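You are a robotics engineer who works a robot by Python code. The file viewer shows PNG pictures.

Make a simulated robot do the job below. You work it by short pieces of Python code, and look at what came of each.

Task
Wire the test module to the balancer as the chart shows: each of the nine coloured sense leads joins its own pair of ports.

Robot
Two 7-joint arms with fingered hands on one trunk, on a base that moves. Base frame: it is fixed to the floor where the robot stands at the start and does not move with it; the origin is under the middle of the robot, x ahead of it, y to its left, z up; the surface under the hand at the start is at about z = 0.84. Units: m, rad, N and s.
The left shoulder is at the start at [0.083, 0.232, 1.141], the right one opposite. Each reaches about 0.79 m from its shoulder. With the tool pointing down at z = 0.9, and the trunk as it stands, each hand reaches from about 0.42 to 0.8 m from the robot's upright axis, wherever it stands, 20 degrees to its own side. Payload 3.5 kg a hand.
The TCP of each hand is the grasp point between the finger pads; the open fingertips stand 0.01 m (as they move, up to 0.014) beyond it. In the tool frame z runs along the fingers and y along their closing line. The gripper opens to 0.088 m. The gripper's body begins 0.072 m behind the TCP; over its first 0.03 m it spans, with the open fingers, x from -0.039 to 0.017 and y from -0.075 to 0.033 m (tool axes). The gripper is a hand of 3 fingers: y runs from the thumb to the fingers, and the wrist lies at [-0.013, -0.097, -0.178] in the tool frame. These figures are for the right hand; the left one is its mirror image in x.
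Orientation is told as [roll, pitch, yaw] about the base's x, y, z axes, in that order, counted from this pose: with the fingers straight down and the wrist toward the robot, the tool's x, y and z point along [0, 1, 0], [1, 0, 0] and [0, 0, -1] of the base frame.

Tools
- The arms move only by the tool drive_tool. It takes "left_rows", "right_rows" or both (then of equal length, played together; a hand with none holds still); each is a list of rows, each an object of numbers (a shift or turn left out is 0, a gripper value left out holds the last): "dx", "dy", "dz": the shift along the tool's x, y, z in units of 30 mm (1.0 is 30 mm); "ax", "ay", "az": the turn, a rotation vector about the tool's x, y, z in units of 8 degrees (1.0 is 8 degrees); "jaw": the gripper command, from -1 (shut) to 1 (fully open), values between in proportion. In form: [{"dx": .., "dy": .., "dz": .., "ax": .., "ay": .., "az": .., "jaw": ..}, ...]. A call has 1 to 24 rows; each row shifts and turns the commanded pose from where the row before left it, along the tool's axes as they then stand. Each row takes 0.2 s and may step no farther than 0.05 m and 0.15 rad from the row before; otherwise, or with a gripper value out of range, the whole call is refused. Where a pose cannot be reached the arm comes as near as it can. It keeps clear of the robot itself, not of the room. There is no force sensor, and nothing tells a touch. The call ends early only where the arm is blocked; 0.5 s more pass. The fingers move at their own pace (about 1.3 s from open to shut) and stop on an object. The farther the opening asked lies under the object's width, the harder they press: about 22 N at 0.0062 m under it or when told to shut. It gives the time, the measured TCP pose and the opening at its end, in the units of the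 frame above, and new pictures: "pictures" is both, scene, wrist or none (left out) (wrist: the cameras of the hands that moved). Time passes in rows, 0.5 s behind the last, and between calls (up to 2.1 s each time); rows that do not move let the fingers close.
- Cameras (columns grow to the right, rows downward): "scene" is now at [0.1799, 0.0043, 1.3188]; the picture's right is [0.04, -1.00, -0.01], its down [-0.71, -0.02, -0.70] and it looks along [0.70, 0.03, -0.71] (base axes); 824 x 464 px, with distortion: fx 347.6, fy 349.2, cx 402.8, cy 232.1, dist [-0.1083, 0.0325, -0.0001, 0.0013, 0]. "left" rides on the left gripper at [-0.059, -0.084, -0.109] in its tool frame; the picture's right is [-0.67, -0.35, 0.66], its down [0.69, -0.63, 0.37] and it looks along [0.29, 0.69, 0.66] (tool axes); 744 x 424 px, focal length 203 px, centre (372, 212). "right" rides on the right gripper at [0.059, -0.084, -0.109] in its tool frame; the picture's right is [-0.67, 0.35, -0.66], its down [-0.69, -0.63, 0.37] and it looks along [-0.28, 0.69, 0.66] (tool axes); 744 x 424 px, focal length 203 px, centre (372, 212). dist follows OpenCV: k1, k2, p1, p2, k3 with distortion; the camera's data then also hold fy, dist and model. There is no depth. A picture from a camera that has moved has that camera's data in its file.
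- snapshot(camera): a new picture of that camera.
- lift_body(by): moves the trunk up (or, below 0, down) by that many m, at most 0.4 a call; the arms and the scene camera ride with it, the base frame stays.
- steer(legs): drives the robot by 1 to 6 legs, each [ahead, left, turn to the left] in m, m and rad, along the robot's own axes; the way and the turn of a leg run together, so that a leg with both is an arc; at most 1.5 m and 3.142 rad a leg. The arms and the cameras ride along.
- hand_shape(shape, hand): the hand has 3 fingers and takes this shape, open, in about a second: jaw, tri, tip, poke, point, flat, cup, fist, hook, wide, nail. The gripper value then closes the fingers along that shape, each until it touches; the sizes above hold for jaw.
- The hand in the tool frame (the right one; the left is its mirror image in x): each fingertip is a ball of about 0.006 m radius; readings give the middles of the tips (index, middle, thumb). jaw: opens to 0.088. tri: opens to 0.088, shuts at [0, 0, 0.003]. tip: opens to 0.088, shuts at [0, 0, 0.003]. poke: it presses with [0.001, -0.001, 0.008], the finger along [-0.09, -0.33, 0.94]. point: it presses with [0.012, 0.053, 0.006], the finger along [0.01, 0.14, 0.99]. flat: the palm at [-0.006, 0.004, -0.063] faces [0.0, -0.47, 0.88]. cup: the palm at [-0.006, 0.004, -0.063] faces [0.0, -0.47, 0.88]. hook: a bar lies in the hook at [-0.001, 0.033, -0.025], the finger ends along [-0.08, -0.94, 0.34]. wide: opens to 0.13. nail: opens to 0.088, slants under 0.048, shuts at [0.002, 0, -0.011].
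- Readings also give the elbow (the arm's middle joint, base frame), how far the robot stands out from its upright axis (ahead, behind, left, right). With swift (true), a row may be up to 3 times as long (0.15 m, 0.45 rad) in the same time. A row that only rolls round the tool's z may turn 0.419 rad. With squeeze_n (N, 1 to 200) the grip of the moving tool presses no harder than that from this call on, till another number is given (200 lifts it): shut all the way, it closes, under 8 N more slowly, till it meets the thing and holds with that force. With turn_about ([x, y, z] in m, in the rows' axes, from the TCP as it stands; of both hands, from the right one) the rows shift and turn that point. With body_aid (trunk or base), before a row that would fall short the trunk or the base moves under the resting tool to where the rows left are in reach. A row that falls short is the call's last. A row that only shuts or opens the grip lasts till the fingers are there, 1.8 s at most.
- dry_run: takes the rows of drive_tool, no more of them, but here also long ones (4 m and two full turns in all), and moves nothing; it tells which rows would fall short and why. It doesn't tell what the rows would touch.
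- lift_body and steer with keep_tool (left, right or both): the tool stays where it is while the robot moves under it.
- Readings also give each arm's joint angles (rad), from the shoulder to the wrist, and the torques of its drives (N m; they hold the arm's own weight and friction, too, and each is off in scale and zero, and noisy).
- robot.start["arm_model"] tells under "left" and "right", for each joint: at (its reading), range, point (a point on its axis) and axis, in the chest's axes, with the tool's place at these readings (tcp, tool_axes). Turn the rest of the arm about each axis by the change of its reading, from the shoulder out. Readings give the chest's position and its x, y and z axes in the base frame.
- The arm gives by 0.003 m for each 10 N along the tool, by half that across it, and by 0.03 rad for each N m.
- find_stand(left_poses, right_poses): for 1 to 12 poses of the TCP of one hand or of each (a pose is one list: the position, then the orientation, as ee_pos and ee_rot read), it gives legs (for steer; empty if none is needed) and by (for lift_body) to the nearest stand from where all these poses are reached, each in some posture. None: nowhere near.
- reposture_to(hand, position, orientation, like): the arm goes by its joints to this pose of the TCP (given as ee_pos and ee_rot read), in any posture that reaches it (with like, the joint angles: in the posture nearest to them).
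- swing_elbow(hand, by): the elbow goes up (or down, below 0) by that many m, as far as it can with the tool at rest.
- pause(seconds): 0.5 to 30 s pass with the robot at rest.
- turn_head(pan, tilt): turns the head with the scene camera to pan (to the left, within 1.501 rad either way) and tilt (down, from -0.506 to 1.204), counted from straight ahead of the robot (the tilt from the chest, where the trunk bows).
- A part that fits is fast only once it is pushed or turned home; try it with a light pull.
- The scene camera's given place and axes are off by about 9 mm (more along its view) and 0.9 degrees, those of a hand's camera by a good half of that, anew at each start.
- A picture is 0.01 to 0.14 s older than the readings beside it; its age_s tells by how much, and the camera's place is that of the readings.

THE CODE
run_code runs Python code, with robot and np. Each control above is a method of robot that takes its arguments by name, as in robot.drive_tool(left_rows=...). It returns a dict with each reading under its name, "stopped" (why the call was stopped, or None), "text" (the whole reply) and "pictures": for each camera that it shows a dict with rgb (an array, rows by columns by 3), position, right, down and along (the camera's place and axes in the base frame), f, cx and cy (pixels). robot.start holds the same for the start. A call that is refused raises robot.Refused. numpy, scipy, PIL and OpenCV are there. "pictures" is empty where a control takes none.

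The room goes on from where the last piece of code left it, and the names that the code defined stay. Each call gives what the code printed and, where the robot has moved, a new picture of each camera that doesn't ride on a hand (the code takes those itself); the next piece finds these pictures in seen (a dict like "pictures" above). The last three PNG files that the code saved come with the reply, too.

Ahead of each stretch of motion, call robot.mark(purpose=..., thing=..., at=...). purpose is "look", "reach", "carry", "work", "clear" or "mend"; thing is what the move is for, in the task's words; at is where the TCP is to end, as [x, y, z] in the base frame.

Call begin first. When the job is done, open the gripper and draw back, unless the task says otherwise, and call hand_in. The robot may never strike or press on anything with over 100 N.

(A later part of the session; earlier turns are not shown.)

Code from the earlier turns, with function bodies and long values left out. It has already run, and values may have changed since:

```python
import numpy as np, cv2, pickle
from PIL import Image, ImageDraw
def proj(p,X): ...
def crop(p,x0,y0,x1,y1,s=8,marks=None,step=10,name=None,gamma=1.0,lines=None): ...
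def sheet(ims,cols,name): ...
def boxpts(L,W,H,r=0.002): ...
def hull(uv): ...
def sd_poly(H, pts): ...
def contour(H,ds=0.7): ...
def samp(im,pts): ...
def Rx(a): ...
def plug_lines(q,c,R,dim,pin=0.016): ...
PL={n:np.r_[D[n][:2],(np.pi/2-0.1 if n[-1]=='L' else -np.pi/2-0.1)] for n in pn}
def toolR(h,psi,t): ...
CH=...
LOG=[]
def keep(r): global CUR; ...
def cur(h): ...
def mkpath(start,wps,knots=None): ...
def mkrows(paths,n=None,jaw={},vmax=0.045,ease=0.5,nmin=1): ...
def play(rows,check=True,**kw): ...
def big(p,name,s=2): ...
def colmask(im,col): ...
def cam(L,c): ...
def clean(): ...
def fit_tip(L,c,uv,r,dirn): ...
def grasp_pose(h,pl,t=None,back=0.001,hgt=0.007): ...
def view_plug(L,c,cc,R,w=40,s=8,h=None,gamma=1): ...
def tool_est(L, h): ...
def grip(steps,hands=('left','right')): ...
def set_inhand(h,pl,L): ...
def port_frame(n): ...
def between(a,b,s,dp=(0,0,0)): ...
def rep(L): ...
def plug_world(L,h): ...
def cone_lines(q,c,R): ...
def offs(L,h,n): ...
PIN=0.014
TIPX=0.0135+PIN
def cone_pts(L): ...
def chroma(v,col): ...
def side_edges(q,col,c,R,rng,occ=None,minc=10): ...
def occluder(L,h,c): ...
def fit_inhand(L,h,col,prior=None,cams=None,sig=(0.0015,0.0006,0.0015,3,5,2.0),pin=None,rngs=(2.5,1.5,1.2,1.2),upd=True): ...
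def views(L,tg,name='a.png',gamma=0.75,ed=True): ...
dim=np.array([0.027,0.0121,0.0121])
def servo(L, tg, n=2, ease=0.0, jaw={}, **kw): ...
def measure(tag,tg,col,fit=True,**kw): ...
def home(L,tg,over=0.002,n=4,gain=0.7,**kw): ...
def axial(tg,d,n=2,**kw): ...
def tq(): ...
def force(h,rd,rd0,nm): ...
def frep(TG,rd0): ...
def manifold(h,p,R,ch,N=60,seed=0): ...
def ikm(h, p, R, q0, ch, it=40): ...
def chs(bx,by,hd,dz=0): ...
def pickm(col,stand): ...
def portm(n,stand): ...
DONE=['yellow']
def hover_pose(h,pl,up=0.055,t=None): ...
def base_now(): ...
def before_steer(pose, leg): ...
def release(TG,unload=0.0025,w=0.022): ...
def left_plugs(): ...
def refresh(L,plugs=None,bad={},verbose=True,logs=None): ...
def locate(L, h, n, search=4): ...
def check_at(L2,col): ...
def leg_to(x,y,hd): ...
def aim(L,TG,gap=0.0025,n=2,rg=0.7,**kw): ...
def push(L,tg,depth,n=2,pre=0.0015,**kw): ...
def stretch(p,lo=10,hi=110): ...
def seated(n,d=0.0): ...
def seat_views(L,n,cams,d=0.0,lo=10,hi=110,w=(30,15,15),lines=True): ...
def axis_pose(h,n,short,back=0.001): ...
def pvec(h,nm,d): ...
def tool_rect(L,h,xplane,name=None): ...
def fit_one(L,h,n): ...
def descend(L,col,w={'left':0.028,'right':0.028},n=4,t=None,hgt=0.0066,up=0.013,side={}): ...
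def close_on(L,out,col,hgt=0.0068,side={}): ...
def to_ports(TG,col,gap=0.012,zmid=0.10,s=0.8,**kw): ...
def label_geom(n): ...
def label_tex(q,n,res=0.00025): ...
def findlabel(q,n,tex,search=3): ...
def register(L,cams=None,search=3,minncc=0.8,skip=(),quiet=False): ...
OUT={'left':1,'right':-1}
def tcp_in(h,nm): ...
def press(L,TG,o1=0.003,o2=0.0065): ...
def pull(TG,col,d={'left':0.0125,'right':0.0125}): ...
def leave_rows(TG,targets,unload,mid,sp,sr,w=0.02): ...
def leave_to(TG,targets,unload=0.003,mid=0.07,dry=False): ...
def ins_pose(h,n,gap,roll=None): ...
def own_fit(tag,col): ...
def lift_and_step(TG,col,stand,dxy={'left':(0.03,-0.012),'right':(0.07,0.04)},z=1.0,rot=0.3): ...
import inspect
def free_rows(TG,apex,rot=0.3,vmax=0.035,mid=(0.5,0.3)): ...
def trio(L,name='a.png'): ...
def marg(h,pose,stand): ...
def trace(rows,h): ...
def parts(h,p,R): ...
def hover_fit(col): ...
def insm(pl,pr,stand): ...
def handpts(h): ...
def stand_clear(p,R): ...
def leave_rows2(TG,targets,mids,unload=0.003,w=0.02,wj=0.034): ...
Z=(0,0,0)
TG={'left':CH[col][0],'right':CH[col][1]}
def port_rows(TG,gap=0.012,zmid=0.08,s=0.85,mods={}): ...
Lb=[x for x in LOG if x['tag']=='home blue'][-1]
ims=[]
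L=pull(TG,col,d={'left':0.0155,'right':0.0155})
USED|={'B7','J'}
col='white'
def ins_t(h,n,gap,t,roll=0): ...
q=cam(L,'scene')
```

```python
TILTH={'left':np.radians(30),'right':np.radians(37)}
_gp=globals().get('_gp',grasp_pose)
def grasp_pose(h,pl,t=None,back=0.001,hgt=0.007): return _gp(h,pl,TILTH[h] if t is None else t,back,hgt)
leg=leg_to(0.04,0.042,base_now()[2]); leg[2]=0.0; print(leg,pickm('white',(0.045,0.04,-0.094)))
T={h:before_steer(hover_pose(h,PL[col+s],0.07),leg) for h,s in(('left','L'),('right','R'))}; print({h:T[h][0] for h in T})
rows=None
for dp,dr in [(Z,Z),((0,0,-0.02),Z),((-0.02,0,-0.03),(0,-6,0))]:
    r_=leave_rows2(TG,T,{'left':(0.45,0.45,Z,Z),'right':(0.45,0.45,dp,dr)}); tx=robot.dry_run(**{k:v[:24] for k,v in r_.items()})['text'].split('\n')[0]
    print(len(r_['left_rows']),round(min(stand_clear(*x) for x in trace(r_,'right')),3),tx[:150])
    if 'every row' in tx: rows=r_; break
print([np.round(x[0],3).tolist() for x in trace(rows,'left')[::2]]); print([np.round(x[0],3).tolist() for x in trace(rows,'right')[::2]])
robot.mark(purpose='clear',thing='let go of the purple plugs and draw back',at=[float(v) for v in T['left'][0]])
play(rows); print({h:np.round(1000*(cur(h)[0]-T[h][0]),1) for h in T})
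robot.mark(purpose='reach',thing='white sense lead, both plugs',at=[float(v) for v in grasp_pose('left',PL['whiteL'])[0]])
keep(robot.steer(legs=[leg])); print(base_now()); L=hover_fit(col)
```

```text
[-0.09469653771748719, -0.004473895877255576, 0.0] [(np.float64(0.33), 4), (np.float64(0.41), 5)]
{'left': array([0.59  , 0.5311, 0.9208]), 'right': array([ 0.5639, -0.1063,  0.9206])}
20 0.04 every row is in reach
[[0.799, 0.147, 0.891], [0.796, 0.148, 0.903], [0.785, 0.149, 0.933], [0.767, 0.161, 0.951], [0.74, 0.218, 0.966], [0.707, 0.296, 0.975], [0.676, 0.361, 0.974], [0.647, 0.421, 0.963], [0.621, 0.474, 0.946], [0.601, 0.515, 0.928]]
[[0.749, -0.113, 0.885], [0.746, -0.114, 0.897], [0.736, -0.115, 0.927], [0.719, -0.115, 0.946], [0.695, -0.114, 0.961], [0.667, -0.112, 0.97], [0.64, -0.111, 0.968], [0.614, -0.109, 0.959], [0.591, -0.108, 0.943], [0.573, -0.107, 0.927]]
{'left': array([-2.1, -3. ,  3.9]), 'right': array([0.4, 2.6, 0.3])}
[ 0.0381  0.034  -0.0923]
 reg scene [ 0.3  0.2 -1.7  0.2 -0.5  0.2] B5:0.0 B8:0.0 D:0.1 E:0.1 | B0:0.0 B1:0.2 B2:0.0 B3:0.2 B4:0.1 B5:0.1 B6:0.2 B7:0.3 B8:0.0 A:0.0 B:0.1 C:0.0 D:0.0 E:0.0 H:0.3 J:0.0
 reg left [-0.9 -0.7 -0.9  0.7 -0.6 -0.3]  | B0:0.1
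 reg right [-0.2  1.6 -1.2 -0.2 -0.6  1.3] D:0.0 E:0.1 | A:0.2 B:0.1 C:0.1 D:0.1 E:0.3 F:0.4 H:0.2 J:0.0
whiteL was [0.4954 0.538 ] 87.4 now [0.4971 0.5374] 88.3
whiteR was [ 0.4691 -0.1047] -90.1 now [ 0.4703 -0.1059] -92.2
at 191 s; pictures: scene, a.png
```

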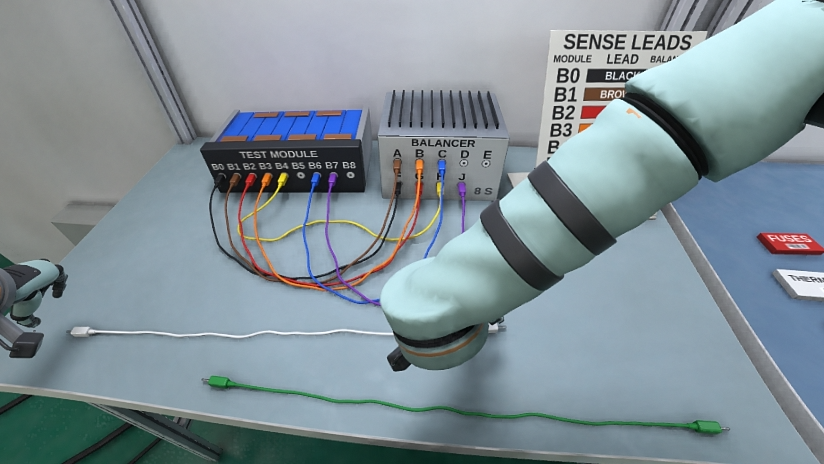

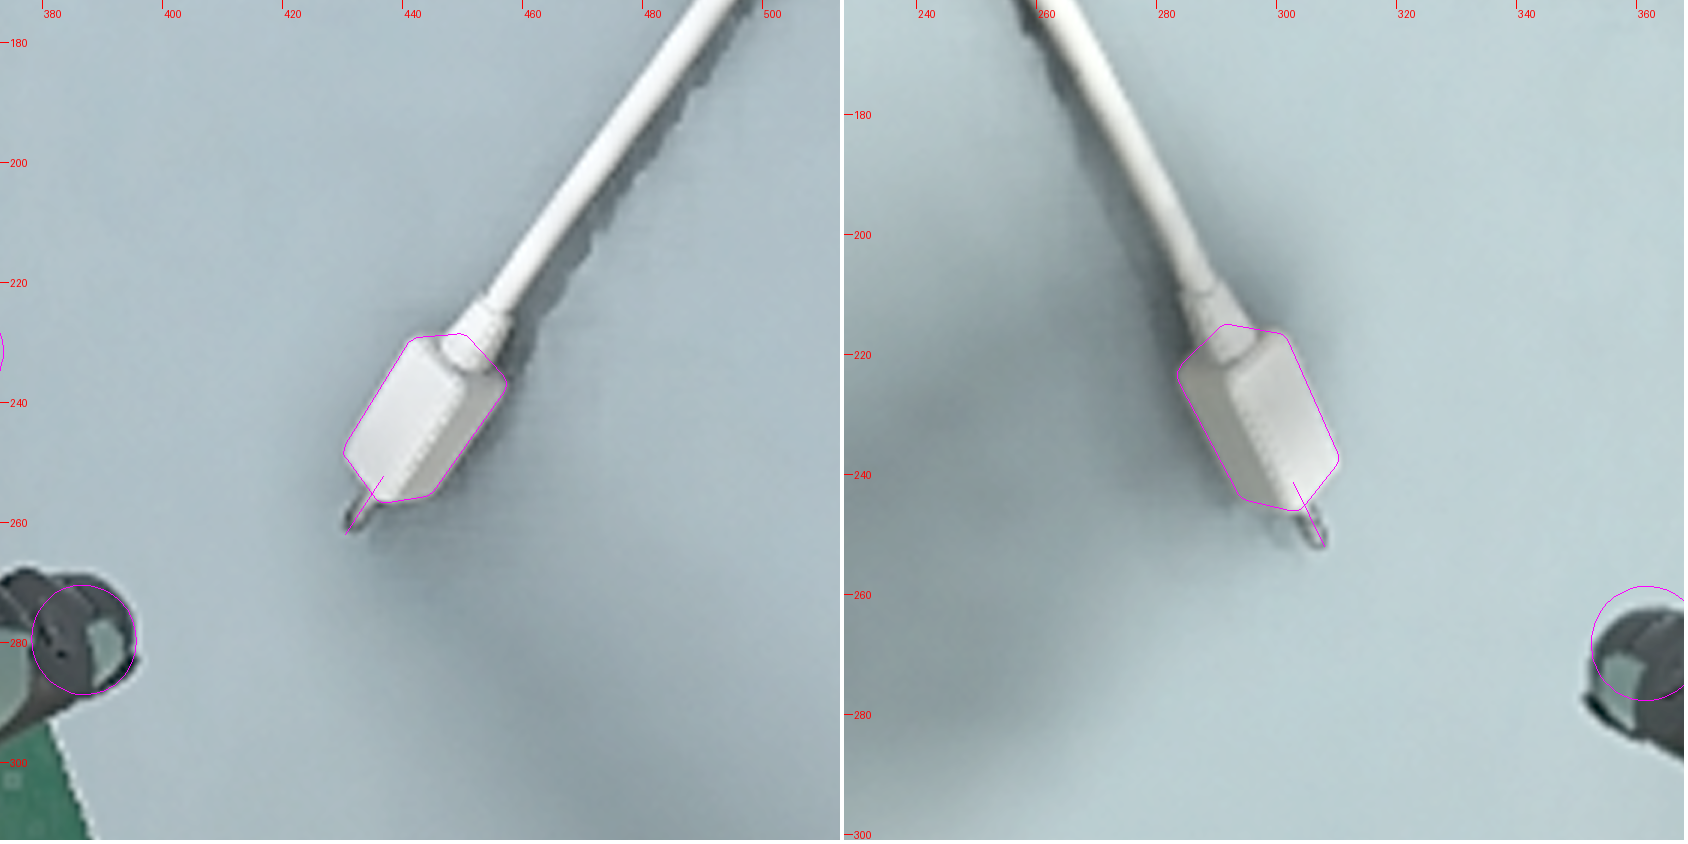

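```python
L,out=descend(L,col,n=5)
```

```text
left pinch in plug frame mm [ 0.2  0.7 19.4] shift None reg [0. 0. 0. 0. 0. 0.] []
right pinch in plug frame mm [-0.9  1.6 16.5] shift None reg [-0.4  0.1  1.  -0.2 -0.6  0.1] ['D', 'E']
at 193 s; pictures: scene, a.png
```

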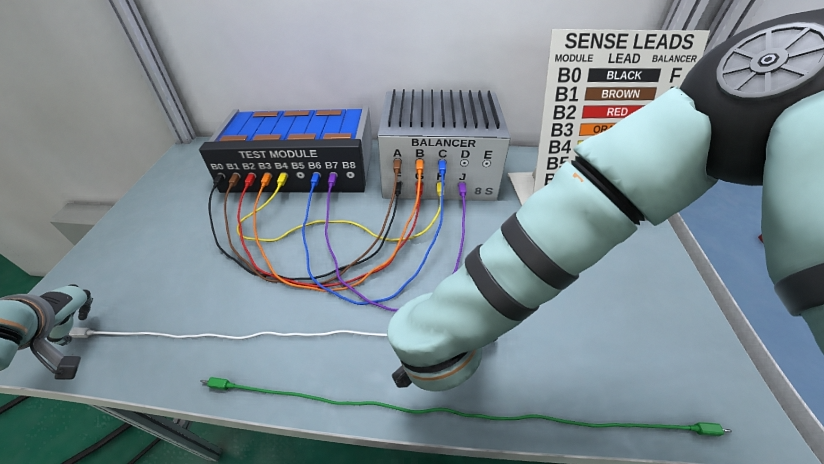

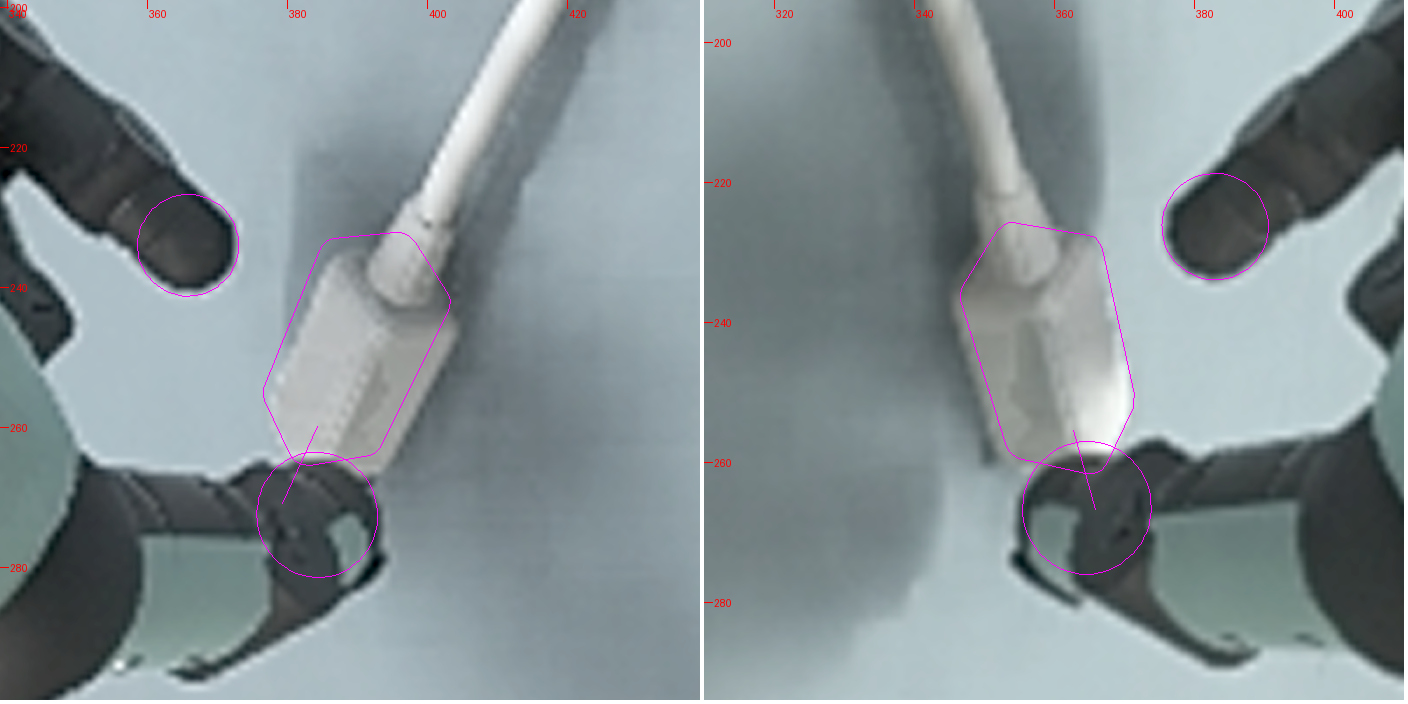

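```python
import re,glob
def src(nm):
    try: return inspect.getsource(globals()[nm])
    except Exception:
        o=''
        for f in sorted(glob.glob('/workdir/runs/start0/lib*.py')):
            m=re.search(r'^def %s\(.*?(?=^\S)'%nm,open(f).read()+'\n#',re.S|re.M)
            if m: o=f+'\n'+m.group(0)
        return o
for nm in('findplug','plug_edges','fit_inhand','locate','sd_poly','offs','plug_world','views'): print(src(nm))
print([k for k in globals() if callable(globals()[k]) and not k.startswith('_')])
```

```text
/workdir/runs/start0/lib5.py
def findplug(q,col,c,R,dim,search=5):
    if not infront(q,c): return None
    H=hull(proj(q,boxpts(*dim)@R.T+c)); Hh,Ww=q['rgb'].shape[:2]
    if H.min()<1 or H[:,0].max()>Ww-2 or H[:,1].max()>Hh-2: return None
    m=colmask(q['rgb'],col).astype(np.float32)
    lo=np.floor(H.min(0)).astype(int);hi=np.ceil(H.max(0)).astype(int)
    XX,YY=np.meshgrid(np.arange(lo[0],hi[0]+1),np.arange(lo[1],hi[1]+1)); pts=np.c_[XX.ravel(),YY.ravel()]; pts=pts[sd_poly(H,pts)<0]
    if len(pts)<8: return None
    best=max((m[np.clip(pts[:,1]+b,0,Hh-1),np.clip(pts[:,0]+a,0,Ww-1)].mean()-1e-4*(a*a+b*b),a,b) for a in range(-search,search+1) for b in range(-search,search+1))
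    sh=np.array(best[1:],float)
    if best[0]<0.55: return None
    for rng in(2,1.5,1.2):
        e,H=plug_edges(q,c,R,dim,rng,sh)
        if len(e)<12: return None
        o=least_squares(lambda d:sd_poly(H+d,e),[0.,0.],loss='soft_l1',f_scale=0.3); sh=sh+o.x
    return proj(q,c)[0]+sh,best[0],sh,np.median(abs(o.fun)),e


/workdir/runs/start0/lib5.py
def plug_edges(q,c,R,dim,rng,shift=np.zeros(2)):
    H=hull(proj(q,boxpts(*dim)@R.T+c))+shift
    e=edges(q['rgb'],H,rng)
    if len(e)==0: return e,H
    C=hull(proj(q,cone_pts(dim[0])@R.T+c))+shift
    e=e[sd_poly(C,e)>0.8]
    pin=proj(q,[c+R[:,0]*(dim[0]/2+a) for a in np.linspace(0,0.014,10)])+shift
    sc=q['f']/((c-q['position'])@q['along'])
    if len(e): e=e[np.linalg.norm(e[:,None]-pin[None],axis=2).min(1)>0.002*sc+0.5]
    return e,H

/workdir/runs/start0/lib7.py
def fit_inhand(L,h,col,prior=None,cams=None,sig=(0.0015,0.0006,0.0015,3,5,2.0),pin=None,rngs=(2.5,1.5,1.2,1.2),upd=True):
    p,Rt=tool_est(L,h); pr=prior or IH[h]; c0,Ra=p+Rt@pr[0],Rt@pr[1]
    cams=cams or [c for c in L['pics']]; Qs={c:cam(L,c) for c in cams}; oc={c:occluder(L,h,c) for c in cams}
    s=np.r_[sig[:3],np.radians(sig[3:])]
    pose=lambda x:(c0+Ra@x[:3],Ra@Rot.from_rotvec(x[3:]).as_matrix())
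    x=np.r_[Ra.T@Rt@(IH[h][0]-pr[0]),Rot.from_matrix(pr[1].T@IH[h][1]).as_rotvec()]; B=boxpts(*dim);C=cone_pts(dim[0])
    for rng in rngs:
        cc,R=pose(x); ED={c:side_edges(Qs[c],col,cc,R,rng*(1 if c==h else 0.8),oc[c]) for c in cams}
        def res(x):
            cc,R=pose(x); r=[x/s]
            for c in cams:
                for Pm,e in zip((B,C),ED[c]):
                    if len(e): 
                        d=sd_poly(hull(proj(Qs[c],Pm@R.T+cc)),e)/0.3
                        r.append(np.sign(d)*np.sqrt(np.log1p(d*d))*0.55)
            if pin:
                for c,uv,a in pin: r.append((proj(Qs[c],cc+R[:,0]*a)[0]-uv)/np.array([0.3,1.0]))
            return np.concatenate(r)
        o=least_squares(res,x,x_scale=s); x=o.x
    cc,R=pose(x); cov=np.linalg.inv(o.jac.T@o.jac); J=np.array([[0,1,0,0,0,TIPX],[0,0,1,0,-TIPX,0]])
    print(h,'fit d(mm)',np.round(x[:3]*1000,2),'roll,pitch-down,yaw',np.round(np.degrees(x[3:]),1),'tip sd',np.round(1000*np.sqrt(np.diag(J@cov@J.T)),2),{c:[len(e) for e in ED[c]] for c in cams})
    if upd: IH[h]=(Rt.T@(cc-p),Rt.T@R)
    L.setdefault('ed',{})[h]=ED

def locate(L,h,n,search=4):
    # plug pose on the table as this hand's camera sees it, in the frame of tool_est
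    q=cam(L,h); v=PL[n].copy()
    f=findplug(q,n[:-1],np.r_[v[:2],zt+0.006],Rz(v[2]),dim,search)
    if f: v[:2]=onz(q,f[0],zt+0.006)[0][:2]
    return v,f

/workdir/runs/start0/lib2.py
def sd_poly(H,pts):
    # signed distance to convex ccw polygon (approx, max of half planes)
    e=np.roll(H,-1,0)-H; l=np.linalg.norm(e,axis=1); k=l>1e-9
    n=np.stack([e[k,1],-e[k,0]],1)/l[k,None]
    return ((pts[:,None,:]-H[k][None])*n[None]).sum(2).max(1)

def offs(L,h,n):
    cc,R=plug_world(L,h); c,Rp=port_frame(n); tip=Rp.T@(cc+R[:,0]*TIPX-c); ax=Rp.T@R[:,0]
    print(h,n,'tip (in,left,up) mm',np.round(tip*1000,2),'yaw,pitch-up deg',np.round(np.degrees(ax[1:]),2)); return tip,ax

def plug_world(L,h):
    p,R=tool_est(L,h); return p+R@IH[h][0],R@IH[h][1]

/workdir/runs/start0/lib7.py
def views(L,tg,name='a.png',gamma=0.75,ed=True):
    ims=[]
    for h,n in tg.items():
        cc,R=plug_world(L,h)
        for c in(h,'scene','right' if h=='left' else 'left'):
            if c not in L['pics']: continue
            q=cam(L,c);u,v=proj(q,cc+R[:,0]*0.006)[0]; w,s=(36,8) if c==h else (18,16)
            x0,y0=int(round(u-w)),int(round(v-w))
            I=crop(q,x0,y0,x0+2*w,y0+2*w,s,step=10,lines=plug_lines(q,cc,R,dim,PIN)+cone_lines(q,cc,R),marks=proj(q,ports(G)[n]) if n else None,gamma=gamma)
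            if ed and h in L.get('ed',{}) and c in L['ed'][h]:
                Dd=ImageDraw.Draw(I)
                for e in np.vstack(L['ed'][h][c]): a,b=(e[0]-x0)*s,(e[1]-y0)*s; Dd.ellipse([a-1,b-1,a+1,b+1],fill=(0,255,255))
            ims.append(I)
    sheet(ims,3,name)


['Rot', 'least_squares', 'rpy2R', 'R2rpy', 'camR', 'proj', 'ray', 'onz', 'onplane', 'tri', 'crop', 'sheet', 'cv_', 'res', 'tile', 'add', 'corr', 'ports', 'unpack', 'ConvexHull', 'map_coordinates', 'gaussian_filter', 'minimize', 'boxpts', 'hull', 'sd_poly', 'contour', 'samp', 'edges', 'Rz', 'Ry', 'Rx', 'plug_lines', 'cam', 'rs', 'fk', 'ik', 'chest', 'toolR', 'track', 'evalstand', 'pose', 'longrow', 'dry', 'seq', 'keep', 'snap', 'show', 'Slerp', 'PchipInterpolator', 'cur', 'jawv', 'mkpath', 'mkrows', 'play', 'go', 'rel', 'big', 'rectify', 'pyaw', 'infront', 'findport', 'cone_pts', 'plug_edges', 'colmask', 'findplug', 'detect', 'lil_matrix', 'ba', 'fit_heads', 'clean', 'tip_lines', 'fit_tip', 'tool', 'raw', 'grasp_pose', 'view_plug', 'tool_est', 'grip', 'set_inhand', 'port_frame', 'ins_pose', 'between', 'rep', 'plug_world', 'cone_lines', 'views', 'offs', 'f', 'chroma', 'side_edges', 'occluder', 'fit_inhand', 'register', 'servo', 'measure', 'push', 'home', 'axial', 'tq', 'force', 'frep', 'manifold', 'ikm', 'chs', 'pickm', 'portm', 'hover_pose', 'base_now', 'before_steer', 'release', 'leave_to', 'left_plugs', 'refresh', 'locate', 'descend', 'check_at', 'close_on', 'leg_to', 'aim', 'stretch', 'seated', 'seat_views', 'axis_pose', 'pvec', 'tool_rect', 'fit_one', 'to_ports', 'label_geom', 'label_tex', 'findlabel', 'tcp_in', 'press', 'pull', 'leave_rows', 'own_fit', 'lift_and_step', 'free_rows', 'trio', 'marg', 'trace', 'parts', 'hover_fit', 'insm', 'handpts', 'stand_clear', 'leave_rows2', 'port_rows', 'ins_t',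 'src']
at 193 s; pictures: none, as the robot has not moved
```

```python
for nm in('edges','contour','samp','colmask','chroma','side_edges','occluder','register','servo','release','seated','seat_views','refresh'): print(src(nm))
for h in('left','right'):
    im=L['pics'][h]['rgb']; 
    for nm,(u,v) in ({'top':(385,252),'side':(394,255),'back':(399,244),'shadow':(407,240),'shadow2':(383,228),'table':(420,260),'table2':(372,250)} if h=='left' else {'top':(366,245),'side':(352,248),'back':(350,237),'shadow':(342,235),'shadow2':(362,220),'table':(378,245)}).items():
        print(h,nm,im[v-1:v+2,u-1:u+2].reshape(-1,3).mean(0).round())
```

```text
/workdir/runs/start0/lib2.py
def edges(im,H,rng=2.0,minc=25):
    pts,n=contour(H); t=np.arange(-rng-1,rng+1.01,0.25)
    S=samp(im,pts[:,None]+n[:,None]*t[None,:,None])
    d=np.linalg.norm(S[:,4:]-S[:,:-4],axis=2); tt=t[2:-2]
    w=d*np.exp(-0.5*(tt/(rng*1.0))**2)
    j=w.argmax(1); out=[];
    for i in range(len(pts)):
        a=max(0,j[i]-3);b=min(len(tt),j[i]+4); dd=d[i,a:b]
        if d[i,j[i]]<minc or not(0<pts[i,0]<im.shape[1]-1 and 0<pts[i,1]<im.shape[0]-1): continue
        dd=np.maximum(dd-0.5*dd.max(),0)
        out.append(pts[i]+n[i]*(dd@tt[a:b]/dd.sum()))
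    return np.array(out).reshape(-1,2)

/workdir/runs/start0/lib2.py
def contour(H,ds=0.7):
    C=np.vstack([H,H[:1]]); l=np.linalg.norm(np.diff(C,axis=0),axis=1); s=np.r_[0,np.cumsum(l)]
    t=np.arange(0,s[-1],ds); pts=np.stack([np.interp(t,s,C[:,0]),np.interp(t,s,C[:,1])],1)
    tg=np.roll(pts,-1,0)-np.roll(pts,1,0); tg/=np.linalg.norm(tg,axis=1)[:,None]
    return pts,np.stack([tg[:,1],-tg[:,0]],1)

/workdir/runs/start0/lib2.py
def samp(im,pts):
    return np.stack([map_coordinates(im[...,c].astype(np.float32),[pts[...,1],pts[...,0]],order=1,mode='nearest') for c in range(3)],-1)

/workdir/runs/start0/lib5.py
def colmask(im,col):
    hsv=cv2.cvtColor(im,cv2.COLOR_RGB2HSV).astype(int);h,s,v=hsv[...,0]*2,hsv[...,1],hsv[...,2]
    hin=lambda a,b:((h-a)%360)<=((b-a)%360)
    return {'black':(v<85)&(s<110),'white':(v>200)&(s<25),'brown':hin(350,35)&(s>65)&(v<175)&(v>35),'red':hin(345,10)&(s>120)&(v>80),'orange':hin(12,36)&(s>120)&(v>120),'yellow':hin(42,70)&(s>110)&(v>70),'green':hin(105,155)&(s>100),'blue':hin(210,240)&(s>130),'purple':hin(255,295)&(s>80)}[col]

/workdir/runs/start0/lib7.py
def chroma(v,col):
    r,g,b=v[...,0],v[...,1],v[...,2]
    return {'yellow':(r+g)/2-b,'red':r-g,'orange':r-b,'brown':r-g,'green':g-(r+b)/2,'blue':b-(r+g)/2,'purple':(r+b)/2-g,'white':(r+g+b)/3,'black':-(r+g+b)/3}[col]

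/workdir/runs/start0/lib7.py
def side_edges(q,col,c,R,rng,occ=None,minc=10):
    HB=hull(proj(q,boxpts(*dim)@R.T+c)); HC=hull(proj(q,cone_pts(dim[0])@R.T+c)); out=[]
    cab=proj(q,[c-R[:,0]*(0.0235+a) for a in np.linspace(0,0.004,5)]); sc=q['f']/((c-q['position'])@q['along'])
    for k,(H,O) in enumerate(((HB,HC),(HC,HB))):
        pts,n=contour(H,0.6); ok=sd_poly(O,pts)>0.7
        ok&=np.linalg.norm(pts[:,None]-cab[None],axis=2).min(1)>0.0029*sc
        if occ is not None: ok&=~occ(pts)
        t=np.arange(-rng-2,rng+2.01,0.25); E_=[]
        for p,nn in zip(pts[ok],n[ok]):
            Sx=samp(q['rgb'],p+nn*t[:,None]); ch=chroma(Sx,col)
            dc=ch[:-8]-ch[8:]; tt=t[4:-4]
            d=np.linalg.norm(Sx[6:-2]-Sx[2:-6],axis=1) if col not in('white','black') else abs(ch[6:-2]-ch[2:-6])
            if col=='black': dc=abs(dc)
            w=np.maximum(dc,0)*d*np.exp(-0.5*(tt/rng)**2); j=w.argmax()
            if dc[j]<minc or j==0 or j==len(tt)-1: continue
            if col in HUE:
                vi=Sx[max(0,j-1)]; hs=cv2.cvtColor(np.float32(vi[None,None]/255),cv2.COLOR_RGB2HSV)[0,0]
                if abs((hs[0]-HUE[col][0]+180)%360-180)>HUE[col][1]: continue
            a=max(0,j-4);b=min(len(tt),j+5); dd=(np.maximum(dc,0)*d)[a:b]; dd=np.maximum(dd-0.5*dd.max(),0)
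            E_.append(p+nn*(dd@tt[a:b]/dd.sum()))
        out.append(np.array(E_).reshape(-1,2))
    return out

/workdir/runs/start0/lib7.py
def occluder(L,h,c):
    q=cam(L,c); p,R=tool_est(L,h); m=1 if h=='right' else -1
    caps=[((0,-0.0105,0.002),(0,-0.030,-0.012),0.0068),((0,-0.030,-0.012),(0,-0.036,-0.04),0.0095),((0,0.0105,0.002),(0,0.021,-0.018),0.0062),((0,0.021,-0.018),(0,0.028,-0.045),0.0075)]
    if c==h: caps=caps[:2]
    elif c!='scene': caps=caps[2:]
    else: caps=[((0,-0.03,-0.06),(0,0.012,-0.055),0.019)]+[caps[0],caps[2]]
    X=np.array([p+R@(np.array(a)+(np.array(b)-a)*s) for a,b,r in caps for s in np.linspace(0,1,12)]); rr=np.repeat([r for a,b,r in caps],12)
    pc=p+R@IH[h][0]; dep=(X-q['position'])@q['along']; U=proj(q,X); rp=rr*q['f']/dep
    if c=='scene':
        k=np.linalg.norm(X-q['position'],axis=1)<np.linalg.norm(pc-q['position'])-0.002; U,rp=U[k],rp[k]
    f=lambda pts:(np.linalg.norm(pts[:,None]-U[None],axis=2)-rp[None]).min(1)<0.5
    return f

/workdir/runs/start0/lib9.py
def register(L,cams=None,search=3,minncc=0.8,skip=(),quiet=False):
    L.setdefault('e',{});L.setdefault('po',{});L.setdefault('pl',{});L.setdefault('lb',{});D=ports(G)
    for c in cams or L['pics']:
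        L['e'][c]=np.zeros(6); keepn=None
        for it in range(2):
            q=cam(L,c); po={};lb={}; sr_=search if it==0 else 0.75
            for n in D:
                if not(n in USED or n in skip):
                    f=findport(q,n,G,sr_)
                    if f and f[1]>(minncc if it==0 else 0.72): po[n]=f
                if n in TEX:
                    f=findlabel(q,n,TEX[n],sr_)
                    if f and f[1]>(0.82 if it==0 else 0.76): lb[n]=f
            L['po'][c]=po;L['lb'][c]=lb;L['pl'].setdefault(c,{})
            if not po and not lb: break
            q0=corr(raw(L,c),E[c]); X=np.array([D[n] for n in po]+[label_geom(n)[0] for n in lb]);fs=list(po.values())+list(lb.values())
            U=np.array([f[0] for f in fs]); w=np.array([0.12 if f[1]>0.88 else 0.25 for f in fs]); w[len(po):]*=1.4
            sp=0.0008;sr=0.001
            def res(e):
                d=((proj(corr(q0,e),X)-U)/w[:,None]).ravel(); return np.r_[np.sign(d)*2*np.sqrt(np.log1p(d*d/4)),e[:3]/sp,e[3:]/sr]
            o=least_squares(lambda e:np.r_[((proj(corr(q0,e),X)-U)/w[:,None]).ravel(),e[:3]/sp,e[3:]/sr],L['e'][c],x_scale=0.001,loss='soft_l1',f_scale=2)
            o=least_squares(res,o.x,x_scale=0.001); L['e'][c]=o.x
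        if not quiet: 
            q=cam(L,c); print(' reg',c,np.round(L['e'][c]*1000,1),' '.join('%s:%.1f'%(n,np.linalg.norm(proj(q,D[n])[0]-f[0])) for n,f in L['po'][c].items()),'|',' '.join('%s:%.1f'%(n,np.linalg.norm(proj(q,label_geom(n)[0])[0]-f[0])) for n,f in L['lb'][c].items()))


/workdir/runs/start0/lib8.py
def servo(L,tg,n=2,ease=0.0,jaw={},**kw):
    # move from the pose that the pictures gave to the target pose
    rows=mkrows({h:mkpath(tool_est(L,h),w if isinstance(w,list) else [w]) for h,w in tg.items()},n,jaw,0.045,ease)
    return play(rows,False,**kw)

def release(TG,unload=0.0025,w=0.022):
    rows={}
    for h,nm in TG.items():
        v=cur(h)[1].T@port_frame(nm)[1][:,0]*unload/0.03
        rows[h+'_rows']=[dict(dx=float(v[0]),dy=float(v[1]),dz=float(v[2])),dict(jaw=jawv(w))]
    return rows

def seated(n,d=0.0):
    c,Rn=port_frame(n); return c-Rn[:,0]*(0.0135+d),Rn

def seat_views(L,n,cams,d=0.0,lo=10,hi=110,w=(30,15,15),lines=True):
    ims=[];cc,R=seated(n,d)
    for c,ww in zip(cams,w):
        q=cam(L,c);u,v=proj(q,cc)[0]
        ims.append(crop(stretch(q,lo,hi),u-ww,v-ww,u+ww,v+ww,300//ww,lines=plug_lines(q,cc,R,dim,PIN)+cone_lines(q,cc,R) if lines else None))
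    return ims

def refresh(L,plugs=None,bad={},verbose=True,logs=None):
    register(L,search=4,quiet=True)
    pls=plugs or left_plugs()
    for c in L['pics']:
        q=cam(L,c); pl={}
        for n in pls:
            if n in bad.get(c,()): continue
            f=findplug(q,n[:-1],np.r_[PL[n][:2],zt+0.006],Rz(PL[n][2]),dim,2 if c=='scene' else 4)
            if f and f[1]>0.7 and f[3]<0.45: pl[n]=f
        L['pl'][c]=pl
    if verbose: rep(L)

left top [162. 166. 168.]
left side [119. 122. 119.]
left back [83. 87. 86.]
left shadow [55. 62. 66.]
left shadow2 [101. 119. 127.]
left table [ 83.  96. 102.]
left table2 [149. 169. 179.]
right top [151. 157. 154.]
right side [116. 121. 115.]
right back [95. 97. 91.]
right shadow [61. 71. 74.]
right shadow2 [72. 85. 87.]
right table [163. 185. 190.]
at 193 s; pictures: none, as the robot has not moved
```

```python
_cm=globals().get('_cm',colmask)
def colmask(im,col):
    if col!='white': return _cm(im,col)
    f=cv2.GaussianBlur(im.astype(np.float32),(0,0),0.6); return (f[...,0]/(f[...,2]+1)>0.92)&(f.mean(2)>75)
L,out=check_at(L,col)
```

```text
left pinch in plug frame mm [-0.9 -1.1 19.8] shift (array([0.9, 2.6]), np.float32(0.92), np.float64(0.25)) reg [0. 0. 0. 0. 0. 0.] []
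right pinch in plug frame mm [-1.2  2.4 17.1] shift (array([-1. ,  0.9]), np.float32(0.95), np.float64(0.28)) reg [-0.4  0.1  1.  -0.2 -0.6  0.1] ['D', 'E']
at 193 s; pictures: a.png
```

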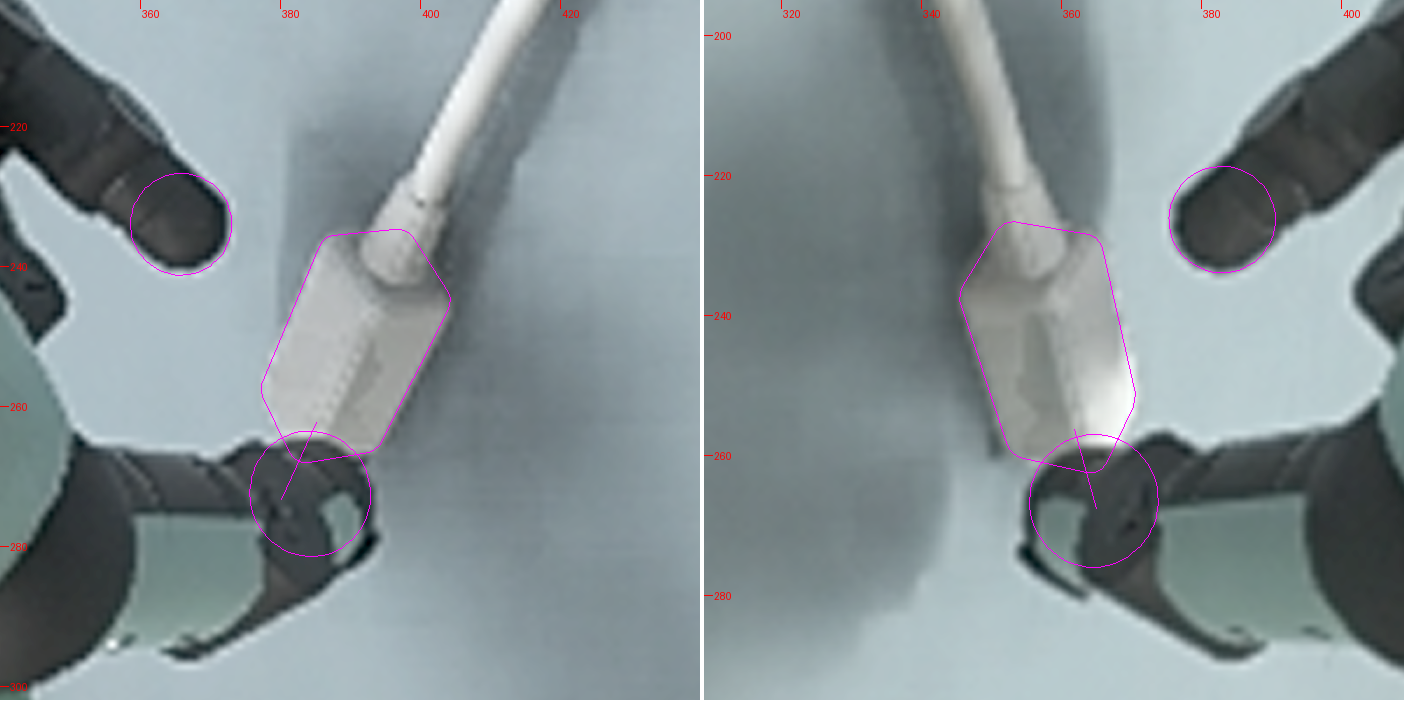

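```python
L=close_on(L,out,col,hgt=0.0068)
TG={'left':CH[col][0],'right':CH[col][1]}; print(TG)
```

```text
gaps 0.0087 0.0059 [[-0.001, 0.0077, 0.0027], [0.0003, -0.012, 0.0022]] [[-0.0002, 0.0099, 0.0026], [0.0004, -0.0091, 0.002]]
{'left': 'B8', 'right': 'E'}
at 196 s; pictures: scene, a.png
```

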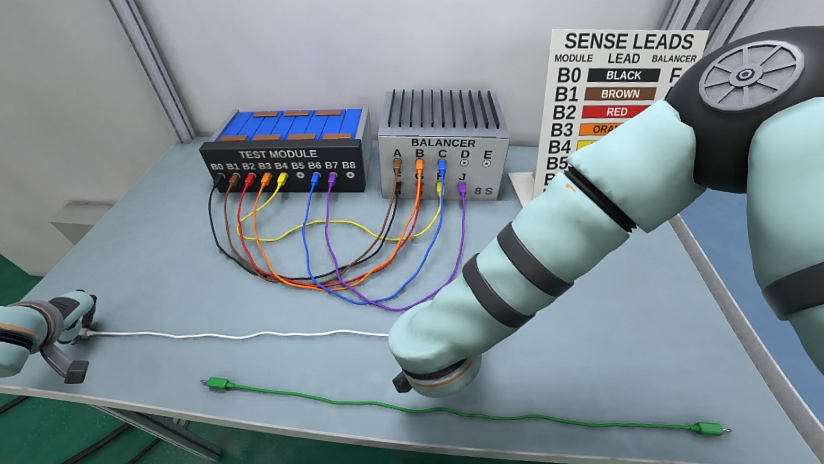

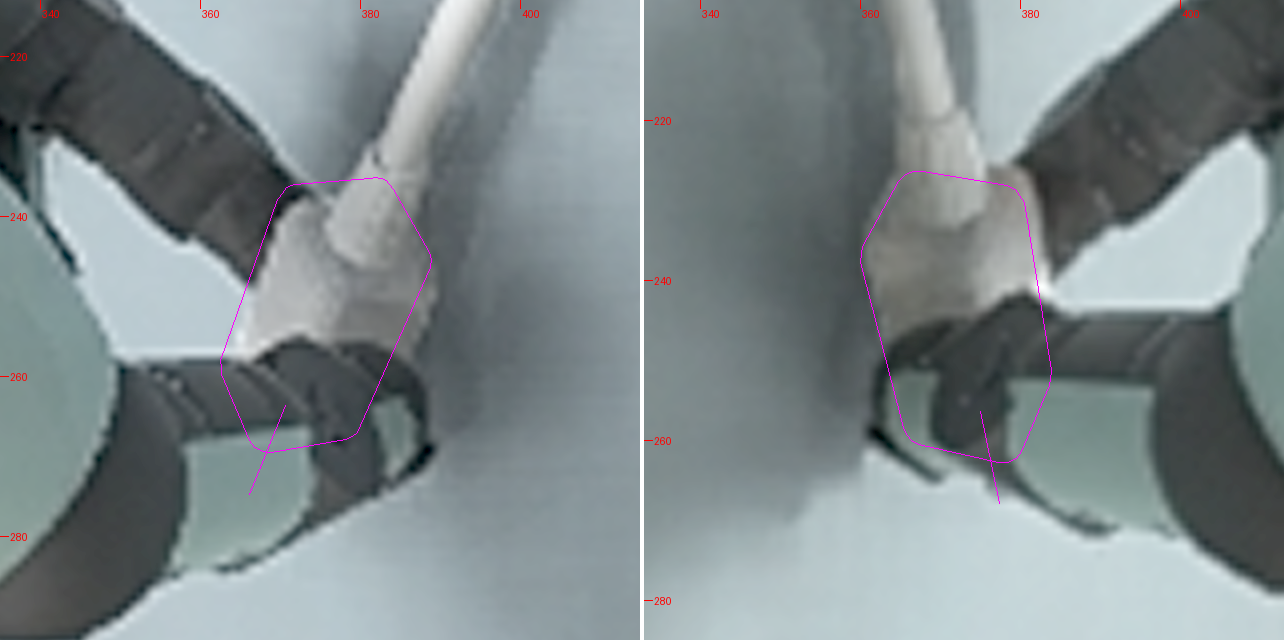

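```python
_se=globals().get('_se',side_edges)
def side_edges(q,col,c,R,rng,occ=None,minc=10):
    if col!='white': return _se(q,col,c,R,rng,occ,minc)
    HB=hull(proj(q,boxpts(*dim)@R.T+c)); HC=hull(proj(q,cone_pts(dim[0])@R.T+c)); out=[]
    cab=proj(q,[c-R[:,0]*(0.0235+a) for a in np.linspace(0,0.004,5)]); sc=q['f']/((c-q['position'])@q['along'])
    for k,(H,O) in enumerate(((HB,HC),(HC,HB))):
        pts,n=contour(H,0.6); ok=sd_poly(O,pts)>0.7
        ok&=np.linalg.norm(pts[:,None]-cab[None],axis=2).min(1)>0.0029*sc
        if occ is not None: ok&=~occ(pts)
        t=np.arange(-rng-2,rng+2.01,0.25); E_=[]
        for p,nn in zip(pts[ok],n[ok]):
            Sx=samp(q['rgb'],p+nn*t[:,None]); lum=Sx.mean(1); rb=Sx[:,0]-Sx[:,2]; tt=t[4:-4]
            dl=lum[2:-6]-lum[6:-2]; dr=np.maximum(rb[2:-6]-rb[6:-2],0); d=np.hypot(np.where(dl>0,dl,0.7*dl),2.5*dr)
            w=d*np.exp(-0.5*(tt/rng)**2); j=w.argmax()
            if d[j]<12 or j==0 or j==len(tt)-1: continue
            if lum[max(0,j-1)]<60 or Sx[max(0,j-1),0]/(Sx[max(0,j-1),1]+1)<0.9: continue
            a=max(0,j-4);b=min(len(tt),j+5); dd=np.maximum(d[a:b]-0.5*d[j],0)**2
            E_.append(p+nn*(dd@tt[a:b]/dd.sum()))
        out.append(np.array(E_).reshape(-1,2))
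    return out
A={h:cur(h) for h in TG}; B={h:ins_pose(h,TG[h],0.012) for h in TG}
P={}
for h,e in(('left',(0.55,0.445,0.99)),('right',(0.52,-0.145,0.99))):
    P[h]=mkpath(A[h],[(A[h][0]+[0.003,-0.003*OUT[h],0.04],A[h][1]),(np.array(e),between(A[h],B[h],0.3)[1])],[0,0.33,1])
rows=mkrows(P,ease=0.6,vmax=0.04); print(len(rows['left_rows']),[round(np.linalg.norm(P['left'](s)[0]-P['right'](s)[0]),3) for s in np.linspace(0,1,6)])
robot.mark(purpose='carry',thing='white sense lead to B8 and E',at=[float(v) for v in B['left'][0]])
play(rows)
leg=leg_to(0.137,0.02,base_now()[2]); leg[2]=0.0; keep(robot.steer(legs=[leg])); print(base_now())
L=own_fit('carry '+col,col)
def own_views(L,name='a.png'):
    ims=[]
    for h in('left','right'):
        cc,R=plug_world(L,h); q=cam(L,h); u,v=proj(q,cc)[0]; w,s=36,12; x0,y0=int(round(u-w)),int(round(v-w))
        I=crop(q,x0,y0,x0+2*w,y0+2*w,s,step=10,lines=plug_lines(q,cc,R,dim,PIN)+cone_lines(q,cc,R),gamma=0.8); Dd=ImageDraw.Draw(I)
        for e in np.vstack(L['ed'][h][h]): a,b=(e[0]-x0)*s,(e[1]-y0)*s; Dd.ellipse([a-2,b-2,a+2,b+2],fill=(0,255,255))
        ims.append(I)
    sheet(ims,2,name)
own_views(L)
rows=port_rows(TG,zmid=0.06)
print(len(rows['left_rows']),[float(round(stand_clear(*x),3)) for x in trace(rows,'right')],robot.dry_run(**rows)['text'].split('\n')[0][:200])
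print([np.round(x[0],3).tolist() for x in trace(rows,'right')]); print([np.round(x[0],3).tolist() for x in trace(rows,'left')])
```

```text
7 [np.float64(0.638), np.float64(0.634), np.float64(0.63), np.float64(0.622), np.float64(0.608), np.float64(0.591)]
[ 0.1408  0.0253 -0.0926]
left fit d(mm) [0.16 1.5  0.01] roll,pitch-down,yaw [ 0.1 -1.7 -0.5] tip sd [0.86 0.65] {'left': [59, 22]}
right fit d(mm) [-2.56  0.04  1.06] roll,pitch-down,yaw [ 0.2 -0.9  0. ] tip sd [0.89 0.56] {'right': [44, 16]}
13 [0.103, 0.1, 0.098, 0.094, 0.08, 0.068, 0.06, 0.055, 0.052, 0.05, 0.051, 0.051, 0.051] every row is in reach
[[0.627, -0.16, 0.992], [0.638, -0.159, 0.993], [0.651, -0.157, 0.994], [0.664, -0.156, 0.995], [0.676, -0.154, 0.996], [0.688, -0.153, 0.997], [0.697, -0.152, 0.997], [0.704, -0.151, 0.997], [0.71, -0.151, 0.992], [0.714, -0.15, 0.979], [0.717, -0.15, 0.963], [0.719, -0.15, 0.948], [0.72, -0.15, 0.937]]
[[0.658, 0.402, 0.991], [0.671, 0.368, 0.99], [0.685, 0.328, 0.987], [0.7, 0.288, 0.983], [0.715, 0.249, 0.977], [0.728, 0.213, 0.97], [0.739, 0.184, 0.961], [0.747, 0.161, 0.953], [0.754, 0.144, 0.942], [0.759, 0.13, 0.929], [0.762, 0.121, 0.914], [0.765, 0.115, 0.902], [0.766, 0.112, 0.892]]
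at 201 s; pictures: scene, a.png
```

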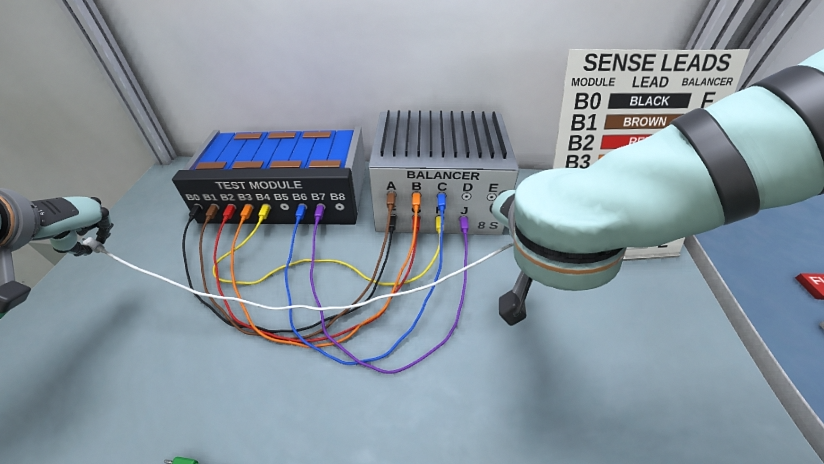

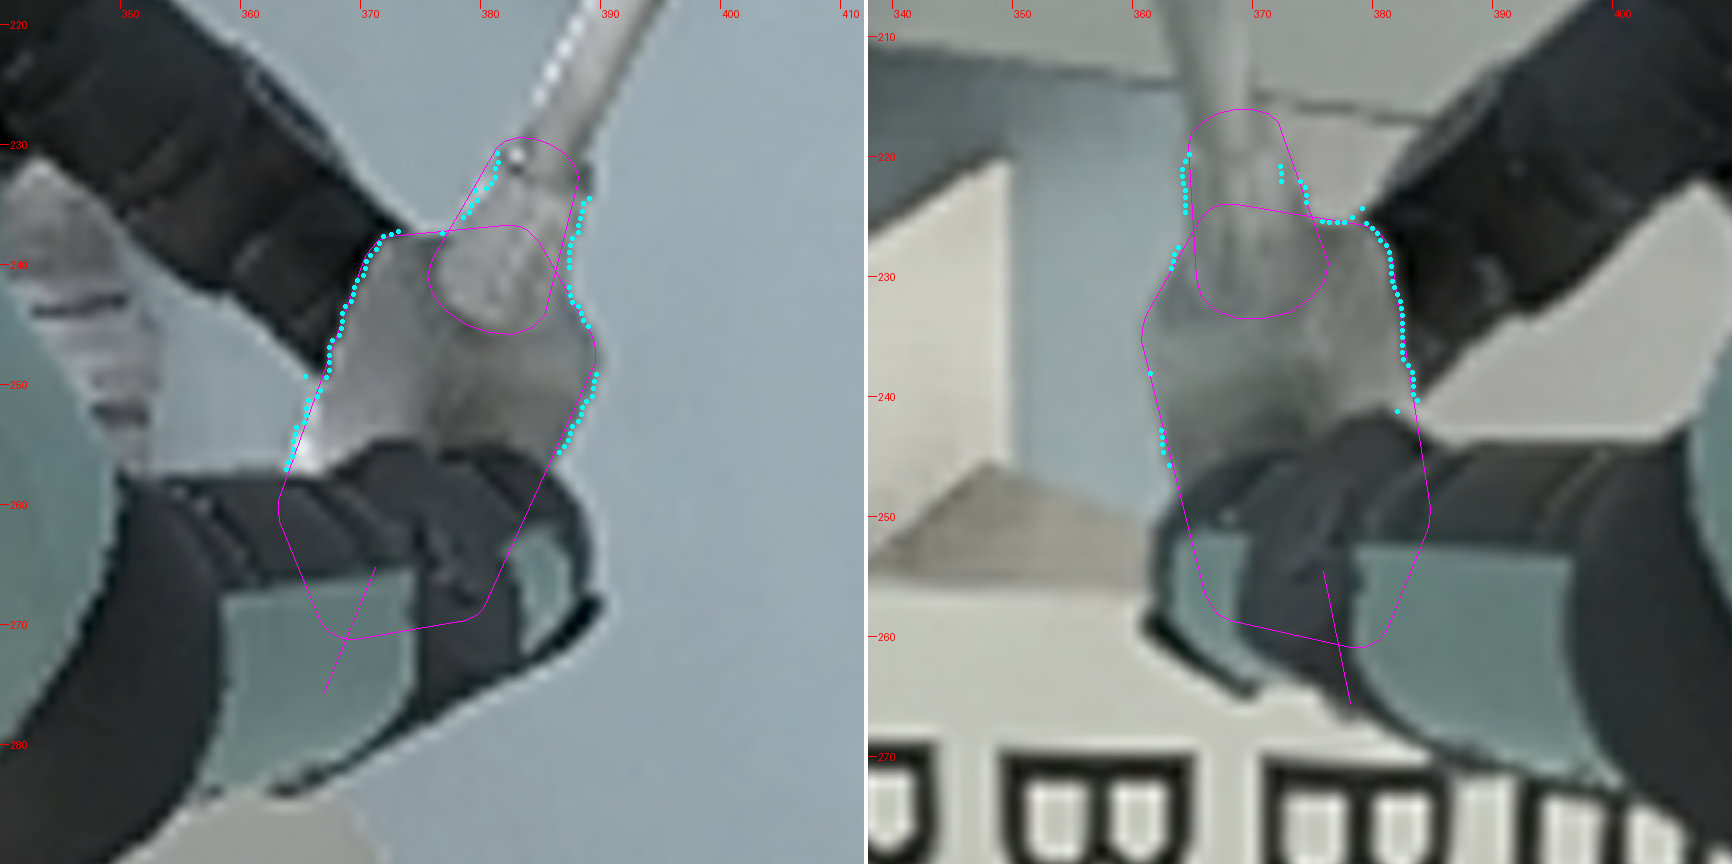

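```python
play(rows); L=measure('pre '+col,TG,col,search=4)
```

```text
reg scene [ 0.  -0.   0.2  0.   0.  -0.1] D:0.0 | A:0.1 B:0.0 C:0.0 D:0.1 J:0.0
 reg left [ 0.7 -0.6  0.   0.2 -0.3 -0.6] B8:0.9 | B7:0.3 C:0.2 D:0.0 E:0.1 G:0.0 H:0.1
 reg right [ 0.2 -1.4  0.4  0.2 -0.2 -0.1] B8:0.0 D:0.0 E:0.0 | B7:0.7 G:0.1 H:0.2
left fit d(mm) [ 0.63 -0.43  0.49] roll,pitch-down,yaw [ 0.2 -4.7  0.4] tip sd [0.7  0.61] {'scene': [6, 3], 'left': [66, 15], 'right': [40, 14]}
left B8 tip (in,left,up) mm [-11.25   0.8    2.85] yaw,pitch-up deg [0.56 4.58]
right fit d(mm) [ 0.71  0.27 -0.15] roll,pitch-down,yaw [ 0.9 -4.3 -0.9] tip sd [0.63 0.33] {'scene': [4, 5], 'left': [45, 16], 'right': [43, 15]}
right E tip (in,left,up) mm [-10.48   1.45  -0.01] yaw,pitch-up deg [-1.03  4.07]
at 205 s; pictures: scene, a.png
```

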